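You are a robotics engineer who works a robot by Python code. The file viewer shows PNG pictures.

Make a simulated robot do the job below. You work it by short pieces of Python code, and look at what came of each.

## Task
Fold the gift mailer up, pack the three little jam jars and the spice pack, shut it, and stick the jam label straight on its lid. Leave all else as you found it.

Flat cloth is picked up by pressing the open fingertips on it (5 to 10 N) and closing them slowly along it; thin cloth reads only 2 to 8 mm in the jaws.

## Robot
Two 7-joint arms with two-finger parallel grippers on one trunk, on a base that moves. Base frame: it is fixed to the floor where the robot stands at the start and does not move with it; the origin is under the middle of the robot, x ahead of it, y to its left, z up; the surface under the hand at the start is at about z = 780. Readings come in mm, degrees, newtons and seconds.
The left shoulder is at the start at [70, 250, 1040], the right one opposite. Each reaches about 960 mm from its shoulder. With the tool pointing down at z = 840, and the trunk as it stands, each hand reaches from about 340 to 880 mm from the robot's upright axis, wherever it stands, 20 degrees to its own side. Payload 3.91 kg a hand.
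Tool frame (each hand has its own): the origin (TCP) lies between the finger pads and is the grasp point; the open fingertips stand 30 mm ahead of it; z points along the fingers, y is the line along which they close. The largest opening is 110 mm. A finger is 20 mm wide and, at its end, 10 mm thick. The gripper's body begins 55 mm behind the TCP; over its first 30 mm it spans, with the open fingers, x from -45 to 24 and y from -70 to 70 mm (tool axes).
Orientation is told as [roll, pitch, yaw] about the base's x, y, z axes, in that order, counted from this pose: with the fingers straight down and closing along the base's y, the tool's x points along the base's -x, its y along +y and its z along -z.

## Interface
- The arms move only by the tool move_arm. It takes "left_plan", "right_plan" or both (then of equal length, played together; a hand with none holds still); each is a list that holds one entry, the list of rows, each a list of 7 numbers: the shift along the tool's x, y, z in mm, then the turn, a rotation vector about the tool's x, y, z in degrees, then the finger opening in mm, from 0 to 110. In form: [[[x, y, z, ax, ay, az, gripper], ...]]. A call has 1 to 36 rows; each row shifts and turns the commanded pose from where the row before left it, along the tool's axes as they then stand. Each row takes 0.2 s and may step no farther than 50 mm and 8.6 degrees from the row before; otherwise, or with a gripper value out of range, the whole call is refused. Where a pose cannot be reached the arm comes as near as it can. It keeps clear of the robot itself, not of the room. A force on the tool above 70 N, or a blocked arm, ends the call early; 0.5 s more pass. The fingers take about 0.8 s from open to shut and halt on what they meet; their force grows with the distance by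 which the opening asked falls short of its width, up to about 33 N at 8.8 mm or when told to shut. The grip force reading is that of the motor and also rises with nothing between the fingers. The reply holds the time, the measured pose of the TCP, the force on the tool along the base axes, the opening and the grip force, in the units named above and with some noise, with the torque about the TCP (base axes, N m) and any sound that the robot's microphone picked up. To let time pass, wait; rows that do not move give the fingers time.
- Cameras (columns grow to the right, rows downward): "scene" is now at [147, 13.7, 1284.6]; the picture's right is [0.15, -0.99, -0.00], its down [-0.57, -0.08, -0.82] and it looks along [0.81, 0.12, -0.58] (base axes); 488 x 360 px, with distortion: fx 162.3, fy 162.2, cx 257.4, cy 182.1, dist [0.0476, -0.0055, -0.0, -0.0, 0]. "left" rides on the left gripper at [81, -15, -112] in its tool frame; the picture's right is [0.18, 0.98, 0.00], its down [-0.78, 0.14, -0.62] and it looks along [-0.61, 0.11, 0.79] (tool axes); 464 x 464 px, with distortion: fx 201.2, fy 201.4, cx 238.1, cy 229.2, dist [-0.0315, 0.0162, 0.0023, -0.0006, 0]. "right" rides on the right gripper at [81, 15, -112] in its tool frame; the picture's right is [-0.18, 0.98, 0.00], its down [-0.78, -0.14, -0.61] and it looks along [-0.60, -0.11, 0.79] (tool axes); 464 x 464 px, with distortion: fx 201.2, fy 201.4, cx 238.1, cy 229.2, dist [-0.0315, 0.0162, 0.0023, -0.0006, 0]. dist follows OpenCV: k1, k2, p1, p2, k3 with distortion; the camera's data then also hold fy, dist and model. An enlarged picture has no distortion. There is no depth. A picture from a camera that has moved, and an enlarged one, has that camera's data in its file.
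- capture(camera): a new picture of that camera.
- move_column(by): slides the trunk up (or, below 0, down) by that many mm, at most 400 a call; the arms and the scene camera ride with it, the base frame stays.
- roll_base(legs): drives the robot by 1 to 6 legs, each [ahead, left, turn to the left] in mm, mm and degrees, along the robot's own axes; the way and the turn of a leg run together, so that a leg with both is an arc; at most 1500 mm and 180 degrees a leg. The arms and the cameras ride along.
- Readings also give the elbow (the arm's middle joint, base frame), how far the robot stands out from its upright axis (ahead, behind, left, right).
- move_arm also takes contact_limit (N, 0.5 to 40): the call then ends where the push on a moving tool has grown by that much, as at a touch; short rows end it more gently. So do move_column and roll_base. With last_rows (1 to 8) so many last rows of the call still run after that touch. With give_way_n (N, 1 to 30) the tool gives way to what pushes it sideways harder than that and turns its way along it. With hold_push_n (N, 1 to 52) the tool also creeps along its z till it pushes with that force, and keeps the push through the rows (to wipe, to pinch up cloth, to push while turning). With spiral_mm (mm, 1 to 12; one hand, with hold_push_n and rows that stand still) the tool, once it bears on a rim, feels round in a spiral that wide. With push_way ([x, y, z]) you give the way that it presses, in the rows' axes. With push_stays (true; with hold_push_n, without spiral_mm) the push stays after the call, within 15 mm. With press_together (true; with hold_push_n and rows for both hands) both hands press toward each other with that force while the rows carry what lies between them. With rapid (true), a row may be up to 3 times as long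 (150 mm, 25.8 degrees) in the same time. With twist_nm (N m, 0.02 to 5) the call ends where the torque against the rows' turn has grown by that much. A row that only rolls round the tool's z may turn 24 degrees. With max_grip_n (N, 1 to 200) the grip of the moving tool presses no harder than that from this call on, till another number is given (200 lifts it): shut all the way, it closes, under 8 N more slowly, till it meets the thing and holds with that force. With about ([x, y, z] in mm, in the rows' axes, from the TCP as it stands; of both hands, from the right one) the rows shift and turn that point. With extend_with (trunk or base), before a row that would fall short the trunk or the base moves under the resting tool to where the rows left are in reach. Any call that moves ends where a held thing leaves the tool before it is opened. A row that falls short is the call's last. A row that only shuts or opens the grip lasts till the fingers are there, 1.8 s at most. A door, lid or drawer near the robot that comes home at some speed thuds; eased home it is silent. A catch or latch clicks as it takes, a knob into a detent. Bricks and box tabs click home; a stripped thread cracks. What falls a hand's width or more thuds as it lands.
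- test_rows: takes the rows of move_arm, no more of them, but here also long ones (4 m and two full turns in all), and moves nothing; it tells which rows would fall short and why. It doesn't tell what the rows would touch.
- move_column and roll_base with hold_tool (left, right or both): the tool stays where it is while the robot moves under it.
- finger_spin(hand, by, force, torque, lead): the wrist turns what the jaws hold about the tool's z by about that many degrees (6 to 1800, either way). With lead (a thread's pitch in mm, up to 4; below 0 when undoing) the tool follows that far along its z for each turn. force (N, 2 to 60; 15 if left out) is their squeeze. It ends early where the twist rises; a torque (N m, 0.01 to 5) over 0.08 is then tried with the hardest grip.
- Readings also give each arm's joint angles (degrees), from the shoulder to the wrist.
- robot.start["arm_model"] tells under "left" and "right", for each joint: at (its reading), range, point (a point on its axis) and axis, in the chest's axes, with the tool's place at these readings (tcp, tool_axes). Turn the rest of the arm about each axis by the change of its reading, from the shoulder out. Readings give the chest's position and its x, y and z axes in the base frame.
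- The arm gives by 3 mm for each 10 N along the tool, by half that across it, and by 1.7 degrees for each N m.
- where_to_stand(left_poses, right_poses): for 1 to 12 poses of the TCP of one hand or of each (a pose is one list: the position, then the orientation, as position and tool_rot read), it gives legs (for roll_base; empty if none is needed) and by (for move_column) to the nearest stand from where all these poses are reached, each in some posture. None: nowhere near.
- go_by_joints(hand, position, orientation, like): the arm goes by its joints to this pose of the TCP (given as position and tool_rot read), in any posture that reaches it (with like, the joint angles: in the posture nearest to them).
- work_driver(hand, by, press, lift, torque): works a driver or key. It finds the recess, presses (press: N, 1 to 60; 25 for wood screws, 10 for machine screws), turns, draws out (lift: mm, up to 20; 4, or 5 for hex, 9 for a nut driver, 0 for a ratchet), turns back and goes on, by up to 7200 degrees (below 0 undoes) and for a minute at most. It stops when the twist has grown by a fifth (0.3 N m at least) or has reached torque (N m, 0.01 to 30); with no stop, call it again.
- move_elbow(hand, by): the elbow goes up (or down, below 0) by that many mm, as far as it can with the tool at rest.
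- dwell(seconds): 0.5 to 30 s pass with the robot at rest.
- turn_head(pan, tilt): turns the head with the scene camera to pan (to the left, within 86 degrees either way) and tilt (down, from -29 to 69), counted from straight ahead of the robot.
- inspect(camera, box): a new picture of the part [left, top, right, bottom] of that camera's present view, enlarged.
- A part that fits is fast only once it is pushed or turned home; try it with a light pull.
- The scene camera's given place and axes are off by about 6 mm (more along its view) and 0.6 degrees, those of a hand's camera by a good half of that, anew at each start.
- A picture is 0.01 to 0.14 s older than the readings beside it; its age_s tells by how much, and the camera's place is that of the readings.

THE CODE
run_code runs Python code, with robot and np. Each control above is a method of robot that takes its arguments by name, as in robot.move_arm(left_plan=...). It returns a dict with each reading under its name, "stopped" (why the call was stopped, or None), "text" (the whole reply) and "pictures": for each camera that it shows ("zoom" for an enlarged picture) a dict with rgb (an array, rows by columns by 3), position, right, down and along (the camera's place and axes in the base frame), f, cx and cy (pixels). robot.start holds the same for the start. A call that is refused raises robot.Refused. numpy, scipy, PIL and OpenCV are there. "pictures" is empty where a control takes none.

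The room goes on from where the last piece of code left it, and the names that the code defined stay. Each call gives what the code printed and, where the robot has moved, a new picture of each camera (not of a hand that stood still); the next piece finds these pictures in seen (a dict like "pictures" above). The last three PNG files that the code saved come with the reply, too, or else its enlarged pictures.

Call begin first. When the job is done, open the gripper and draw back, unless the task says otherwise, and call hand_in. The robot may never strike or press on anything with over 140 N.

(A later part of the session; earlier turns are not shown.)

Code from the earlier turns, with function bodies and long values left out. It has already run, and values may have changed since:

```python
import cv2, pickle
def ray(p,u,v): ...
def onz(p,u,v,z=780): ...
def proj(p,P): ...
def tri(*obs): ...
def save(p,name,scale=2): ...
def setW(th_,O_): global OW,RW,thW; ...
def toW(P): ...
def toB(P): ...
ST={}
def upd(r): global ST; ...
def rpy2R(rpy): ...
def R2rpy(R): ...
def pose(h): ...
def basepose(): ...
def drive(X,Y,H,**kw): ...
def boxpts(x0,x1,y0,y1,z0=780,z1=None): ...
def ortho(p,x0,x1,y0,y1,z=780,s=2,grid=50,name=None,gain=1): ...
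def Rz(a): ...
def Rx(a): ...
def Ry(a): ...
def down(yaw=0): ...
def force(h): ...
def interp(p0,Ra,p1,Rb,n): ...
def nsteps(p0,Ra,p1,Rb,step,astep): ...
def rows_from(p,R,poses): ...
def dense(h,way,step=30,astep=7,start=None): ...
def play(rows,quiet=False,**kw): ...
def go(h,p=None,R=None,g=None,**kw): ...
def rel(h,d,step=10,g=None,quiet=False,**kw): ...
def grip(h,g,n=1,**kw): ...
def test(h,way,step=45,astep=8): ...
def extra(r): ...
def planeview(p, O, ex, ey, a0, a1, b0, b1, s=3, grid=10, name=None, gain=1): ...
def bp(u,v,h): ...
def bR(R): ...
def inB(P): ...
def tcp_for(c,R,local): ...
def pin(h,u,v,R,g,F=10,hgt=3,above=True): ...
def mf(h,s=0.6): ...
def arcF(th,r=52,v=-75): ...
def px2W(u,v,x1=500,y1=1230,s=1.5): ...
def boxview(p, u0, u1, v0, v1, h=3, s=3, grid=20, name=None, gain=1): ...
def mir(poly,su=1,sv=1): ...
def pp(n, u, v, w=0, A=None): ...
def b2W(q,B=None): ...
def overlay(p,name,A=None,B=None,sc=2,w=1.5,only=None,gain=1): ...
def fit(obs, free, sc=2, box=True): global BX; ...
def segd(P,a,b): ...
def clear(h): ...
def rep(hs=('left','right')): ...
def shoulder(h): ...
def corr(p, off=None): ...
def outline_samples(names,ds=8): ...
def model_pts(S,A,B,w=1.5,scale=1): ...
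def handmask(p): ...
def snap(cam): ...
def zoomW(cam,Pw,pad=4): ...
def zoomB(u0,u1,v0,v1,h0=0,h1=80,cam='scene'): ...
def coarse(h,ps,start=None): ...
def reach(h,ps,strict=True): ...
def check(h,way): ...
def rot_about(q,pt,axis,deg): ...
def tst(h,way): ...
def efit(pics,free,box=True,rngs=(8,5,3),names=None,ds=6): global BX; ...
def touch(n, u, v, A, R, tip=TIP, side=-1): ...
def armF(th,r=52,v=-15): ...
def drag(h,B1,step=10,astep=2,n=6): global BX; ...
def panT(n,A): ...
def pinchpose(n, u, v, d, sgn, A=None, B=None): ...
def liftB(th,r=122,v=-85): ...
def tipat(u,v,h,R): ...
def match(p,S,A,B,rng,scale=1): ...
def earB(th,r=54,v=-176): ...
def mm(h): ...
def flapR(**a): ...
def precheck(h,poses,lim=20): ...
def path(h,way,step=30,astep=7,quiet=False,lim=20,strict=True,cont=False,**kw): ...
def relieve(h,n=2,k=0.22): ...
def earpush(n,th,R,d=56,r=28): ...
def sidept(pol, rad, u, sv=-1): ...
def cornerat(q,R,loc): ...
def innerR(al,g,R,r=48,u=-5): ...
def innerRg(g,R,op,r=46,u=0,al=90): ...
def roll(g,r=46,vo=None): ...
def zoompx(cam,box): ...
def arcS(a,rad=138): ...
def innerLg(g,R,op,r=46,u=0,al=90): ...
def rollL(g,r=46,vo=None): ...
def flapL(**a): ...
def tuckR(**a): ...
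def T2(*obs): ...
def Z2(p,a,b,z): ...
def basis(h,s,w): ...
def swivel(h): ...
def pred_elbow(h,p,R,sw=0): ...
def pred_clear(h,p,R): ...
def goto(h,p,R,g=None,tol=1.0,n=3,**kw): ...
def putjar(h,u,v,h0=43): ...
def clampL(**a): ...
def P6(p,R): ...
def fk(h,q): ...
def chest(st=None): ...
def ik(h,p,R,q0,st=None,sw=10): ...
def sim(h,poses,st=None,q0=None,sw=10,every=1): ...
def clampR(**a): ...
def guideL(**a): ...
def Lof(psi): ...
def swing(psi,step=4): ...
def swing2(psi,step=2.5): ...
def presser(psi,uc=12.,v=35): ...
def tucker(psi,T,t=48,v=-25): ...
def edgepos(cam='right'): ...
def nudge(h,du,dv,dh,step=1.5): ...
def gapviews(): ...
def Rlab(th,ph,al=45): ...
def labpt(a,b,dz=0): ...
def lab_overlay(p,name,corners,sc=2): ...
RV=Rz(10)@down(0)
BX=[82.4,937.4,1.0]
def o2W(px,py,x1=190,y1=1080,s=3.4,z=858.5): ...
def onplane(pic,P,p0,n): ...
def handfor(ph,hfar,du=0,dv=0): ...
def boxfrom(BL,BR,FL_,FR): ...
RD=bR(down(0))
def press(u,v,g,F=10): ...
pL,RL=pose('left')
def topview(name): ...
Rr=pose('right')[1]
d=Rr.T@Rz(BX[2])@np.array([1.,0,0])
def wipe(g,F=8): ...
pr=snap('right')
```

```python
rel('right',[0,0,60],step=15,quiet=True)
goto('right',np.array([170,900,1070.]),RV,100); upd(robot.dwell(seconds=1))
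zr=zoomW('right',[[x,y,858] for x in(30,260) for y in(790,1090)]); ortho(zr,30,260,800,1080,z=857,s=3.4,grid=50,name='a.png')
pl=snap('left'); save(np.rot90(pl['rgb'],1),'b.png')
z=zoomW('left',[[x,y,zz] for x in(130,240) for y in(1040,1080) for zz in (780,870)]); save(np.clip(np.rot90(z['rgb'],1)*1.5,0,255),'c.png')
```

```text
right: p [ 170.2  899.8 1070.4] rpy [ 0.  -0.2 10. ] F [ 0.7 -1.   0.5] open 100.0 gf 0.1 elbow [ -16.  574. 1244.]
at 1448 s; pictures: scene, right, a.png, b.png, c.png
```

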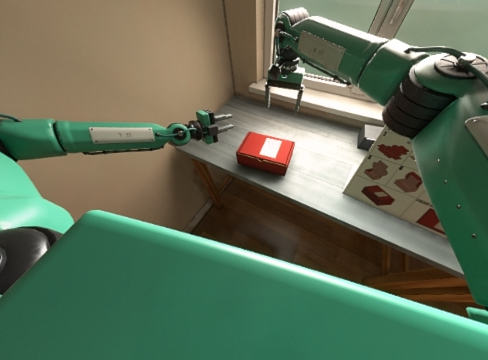

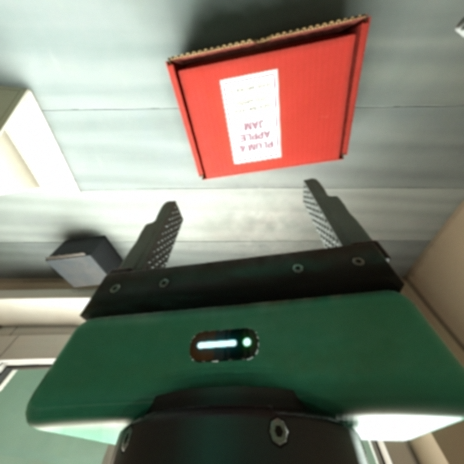

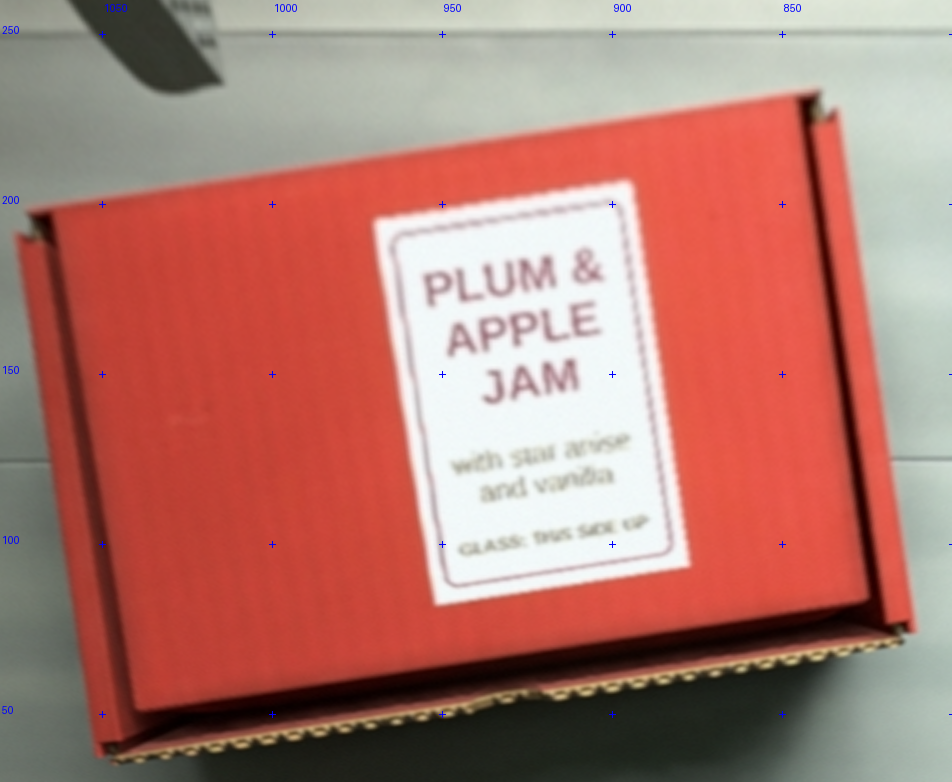

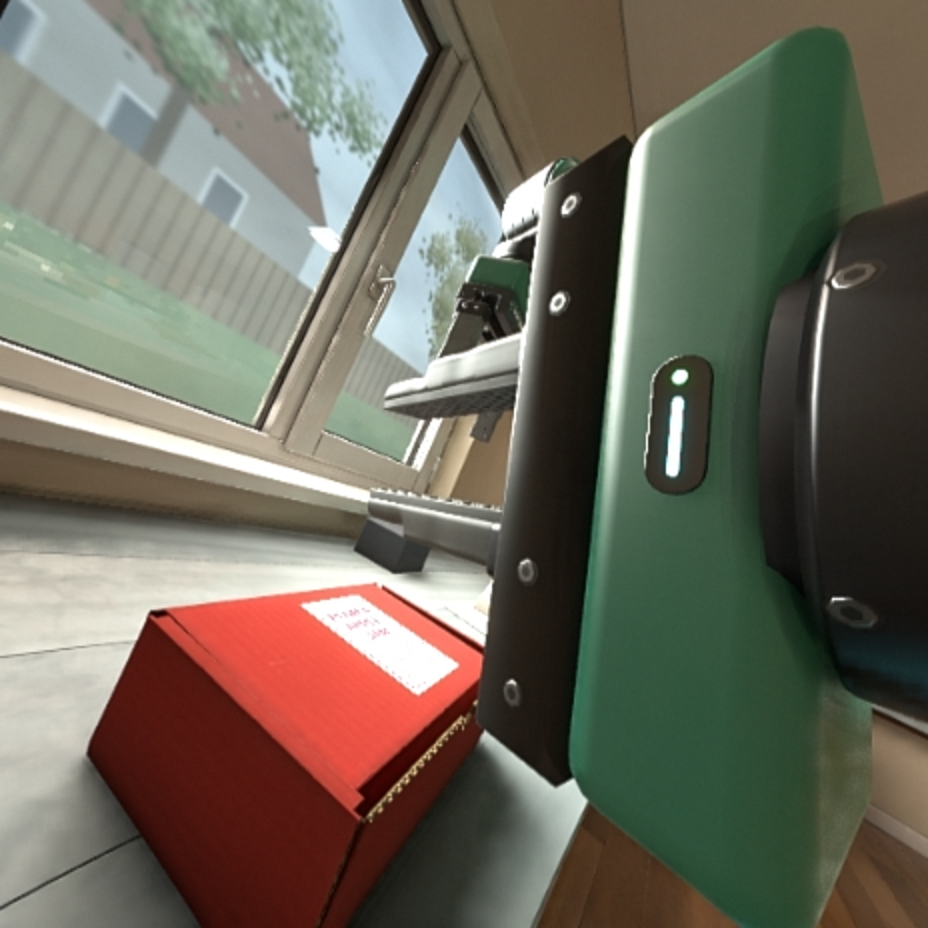

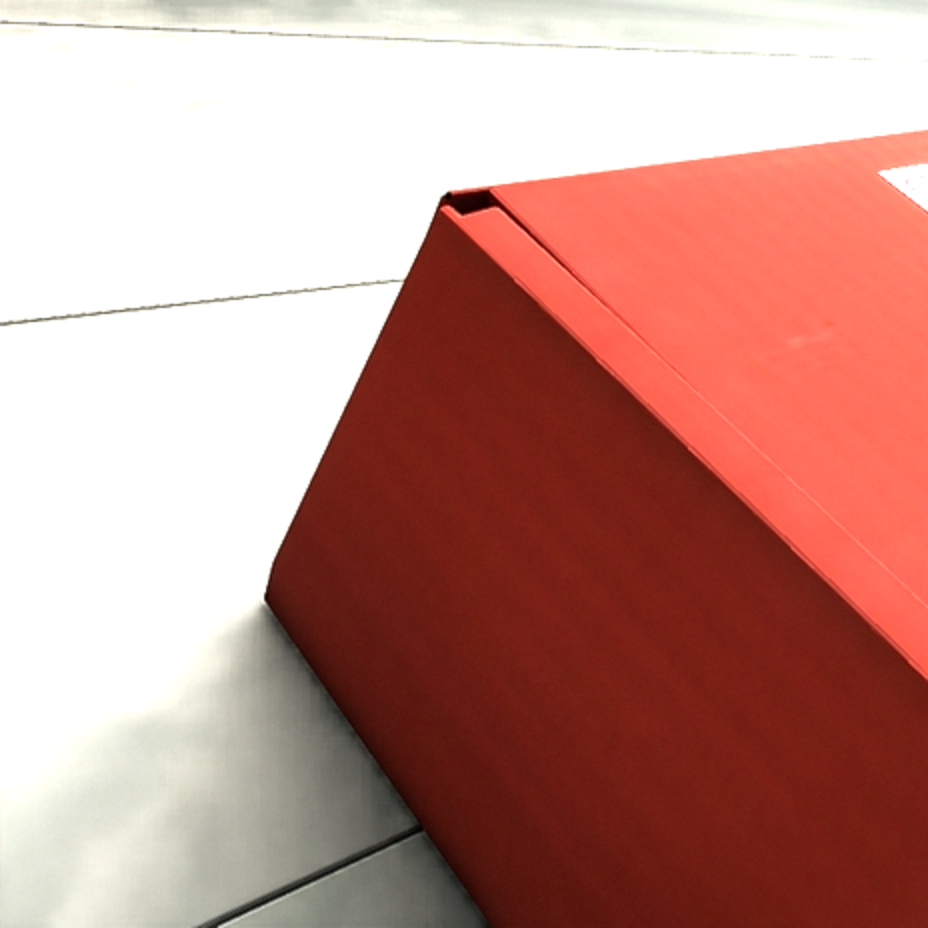

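```python
P=[o2W(*q,x1=260) for q in ((17,232),(838,108),(96,757),(915,630))]; c=np.mean(P,0); a=P[0]+P[1]-P[2]-P[3]; b=P[0]+P[2]-P[1]-P[3]
BX=[c[0],c[1],float((np.degrees(np.arctan2(a[1],a[0]))*155+np.degrees(np.arctan2(-b[0],b[1]))*242)/397)]; print(BX)
RD=bR(down(0))
check('right',[(bp(20,-8,140),RD,30),(bp(20,-8,108),RD,30),(bp(0,-8,108),RD,30)])
go('right',bp(20,-8,140),RD,30,quiet=True); goto('right',bp(20,-8,116),RD,30,step=8)
rel('right',[0,0,-14],step=2,contact_limit=2,quiet=True)
Rr=pose('right')[1]; d=Rr.T@Rz(BX[2])@np.array([-1.5,0,0])
r=play({'right':[[0,0,0,0,0,0,30]]*6+[[*map(float,d),0,0,0,30]]*9},hold_push_n=12)
print(mf('right'))
pr=snap('right'); ortho(pr,30,260,800,1080,z=857,s=3.4,grid=50,name='a.png')
rel('right',[0,0,20],step=3,quiet=True); rel('right',[0,0,50],step=15,quiet=True)
def top2(name):
    goto('right',np.array([160,905,1070.]),RV,100); upd(robot.dwell(seconds=1))
    zr=zoomW('right',[[x,y,858] for x in(10,250) for y in(790,1090)]); ortho(zr,10,250,800,1080,z=857,s=3.4,grid=0,name=name)
top2('b.png')
```

```text
[np.float64(133.01470588235293), np.float64(942.7941176470588), 8.612913460024938]
right card 215 wall 422 reach 755 ok
 right: p [153.9 938.  895.1] rpy [0.  0.  8.5] F [-0.   0.4  0.1] open 29.6 gf 0.0 elbow [ -38.  621. 1145.]
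  >> stopped in row 7 (right hand): the force on the tool changed by as much as was asked; the commanded pose now lies on the row's line, as far along as the tool got
  STOP: stopped in row 7 (right hand): the force on the tool changed by as much as was asked; the commanded pose now lies on the row's line, as far along as the tool got
 right: p [145.  935.8 886. ] rpy [ 0.2 -0.8  8.5] F [ 4.   2.3 11.6] open 29.7 gf 0.0 elbow [ -32.  609. 1143.]
[ 4.4  1.  11.9]
 right: p [ 159.8  904.6 1070.1] rpy [-0.2  0.2 10.3] F [ 0.4 -0.6 -0.5] open 99.9 gf 0.0 elbow [ -16.  577. 1244.]
at 1468 s; pictures: scene, right, a.png, b.png
```

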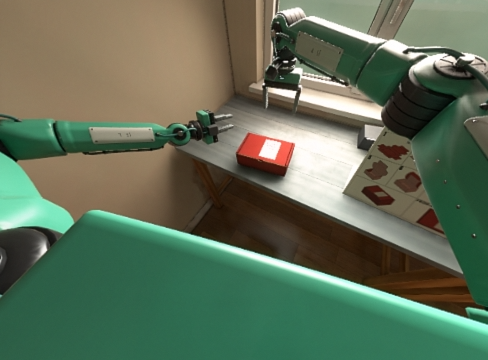

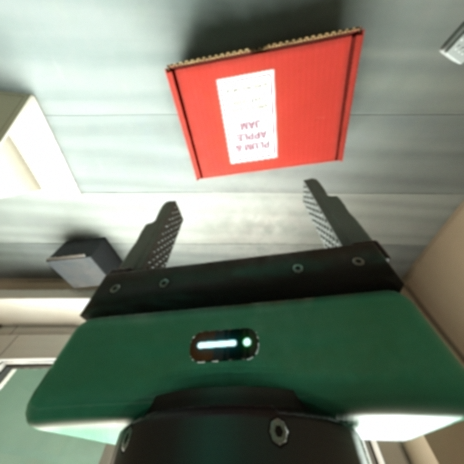

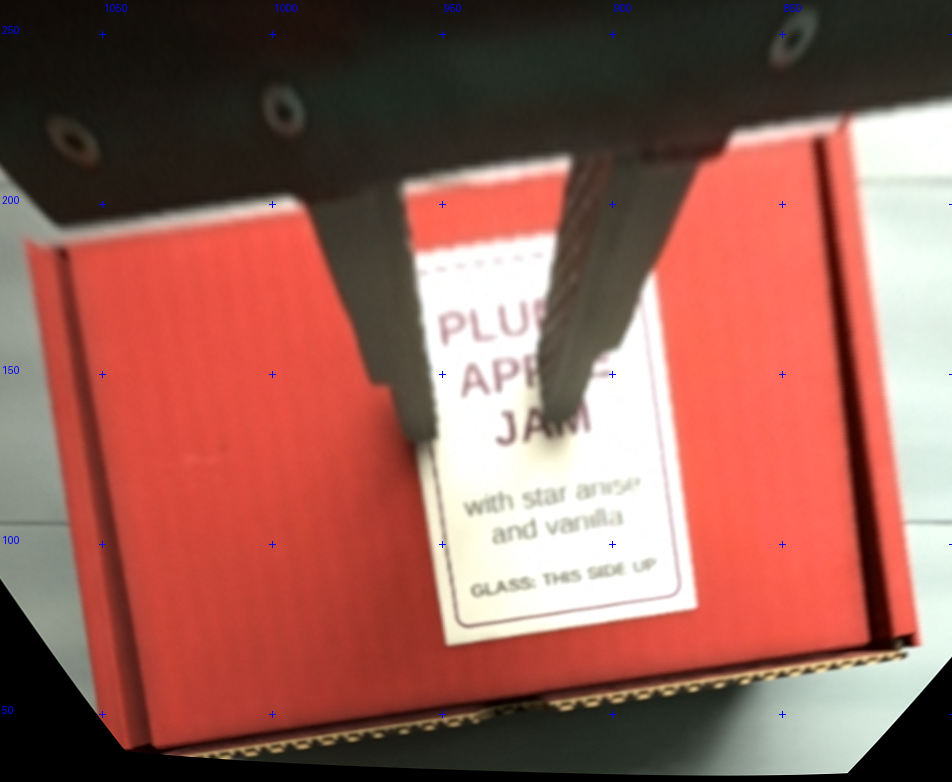

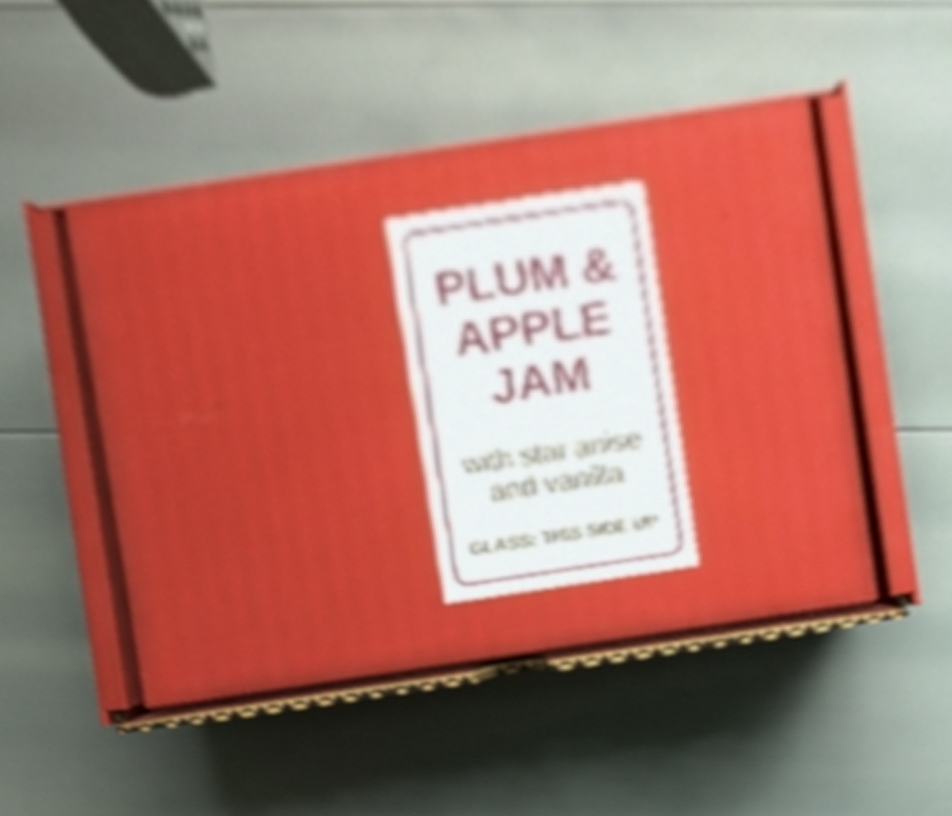

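```python
z=zoomW('left',[[x,y,zz] for x in(40,230) for y in(830,1080) for zz in (780,870)]); save(np.clip(np.rot90(z['rgb'],1)*1.2,0,255),'c.png')
wr=[([60,760,1130],RV,110),([-60,560,1180],RV,110)]
check('right',wr); path('right',wr,quiet=True)
grip('left',110,n=5,max_grip_n=200,quiet=True)
r=upd(robot.move_column(by=120)); print(r['stopped']); rep()
z0=zoomW('scene',[[x,y,zz] for x in(20,240) for y in(800,1090) for zz in (780,870)])
r=upd(robot.dwell(seconds=20)); extra(r)
z1=zoomW('scene',[[x,y,zz] for x in(20,240) for y in(800,1090) for zz in (780,870)]); save(z1,'a.png')
ps=snap('scene'); ortho(ps,-50,650,-300,1420,z=780,s=0.7,grid=100,name='b.png')
```

```text
right card 232 wall 475 reach 710 ok
None
 left: p [  44.7 1083.3 1117.7] rpy [  79.2  -10.8 -109.3] F [ 0.2  0.  -1.1] open 109.9 gf 0.1 elbow [-443. 1299. 1290.]
 right: p [ -57.9  562.5 1299.5] rpy [-0.2 -0.2 10.1] F [-0.2 -0.5  0.3] open 109.7 gf 0.1 elbow [ -64.  201. 1416.]
  !!! clearance card/wall left (558, 43)
at 1496 s; pictures: scene, right, left, c.png, a.png, b.png
```

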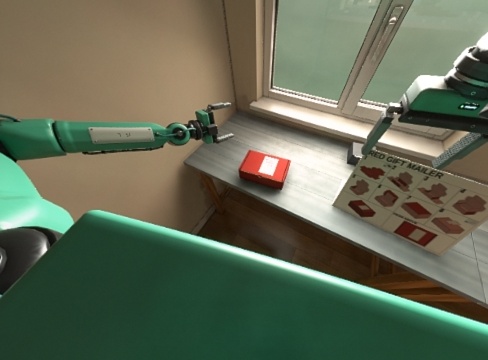

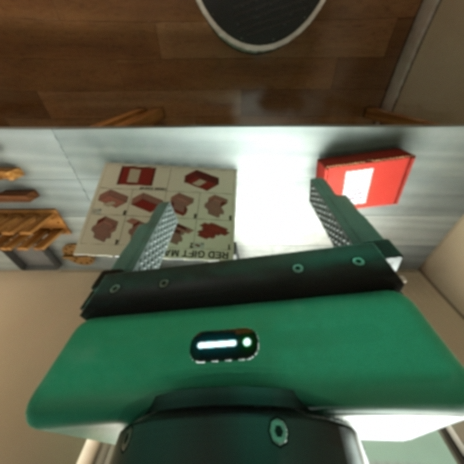

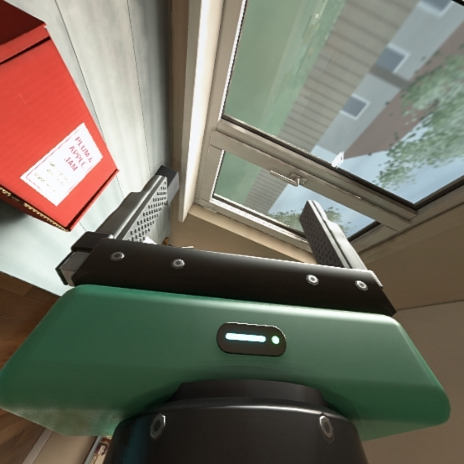

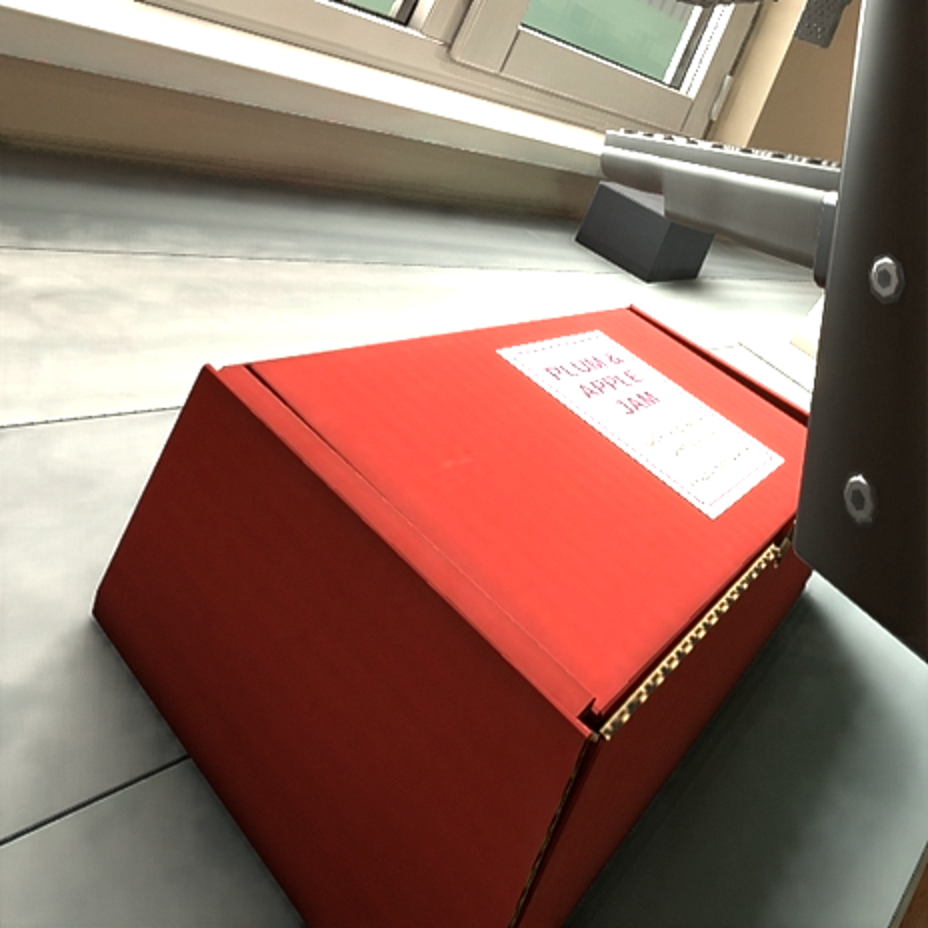

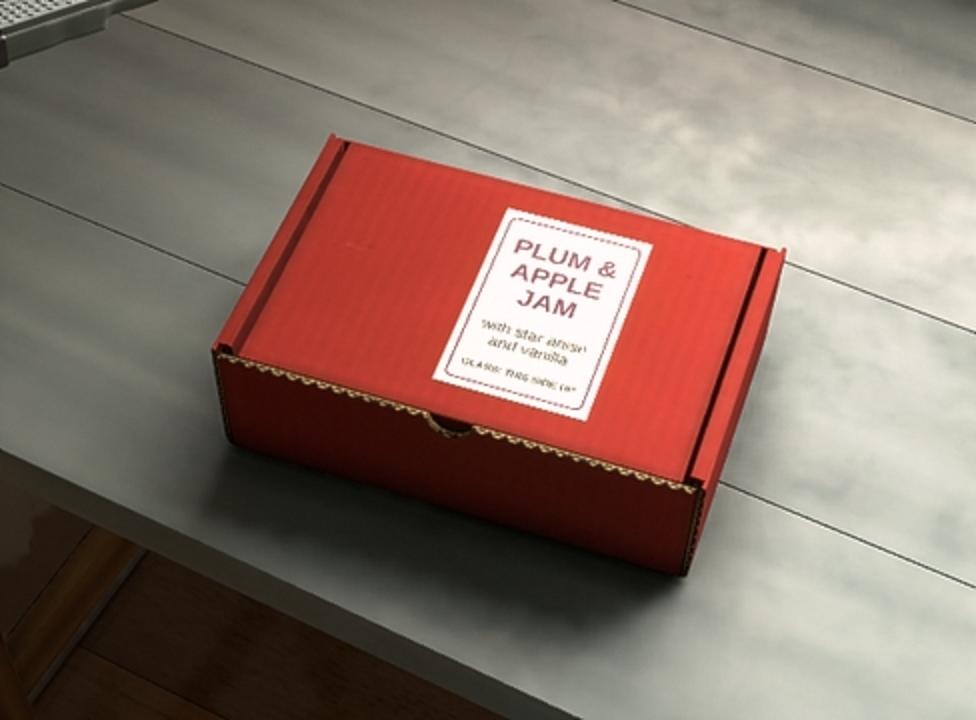

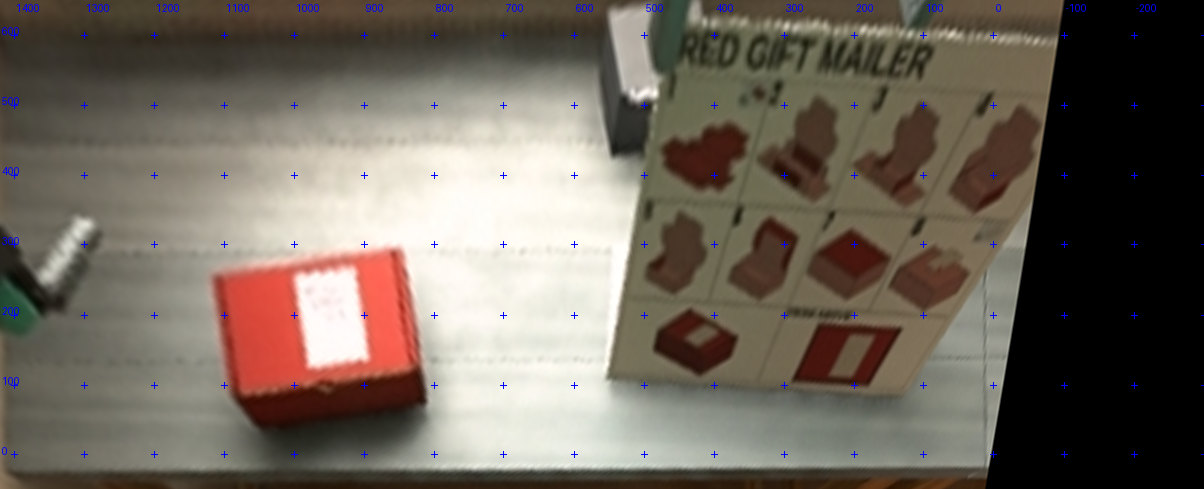

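Request:
hand_in()

```text
Handed in.
```

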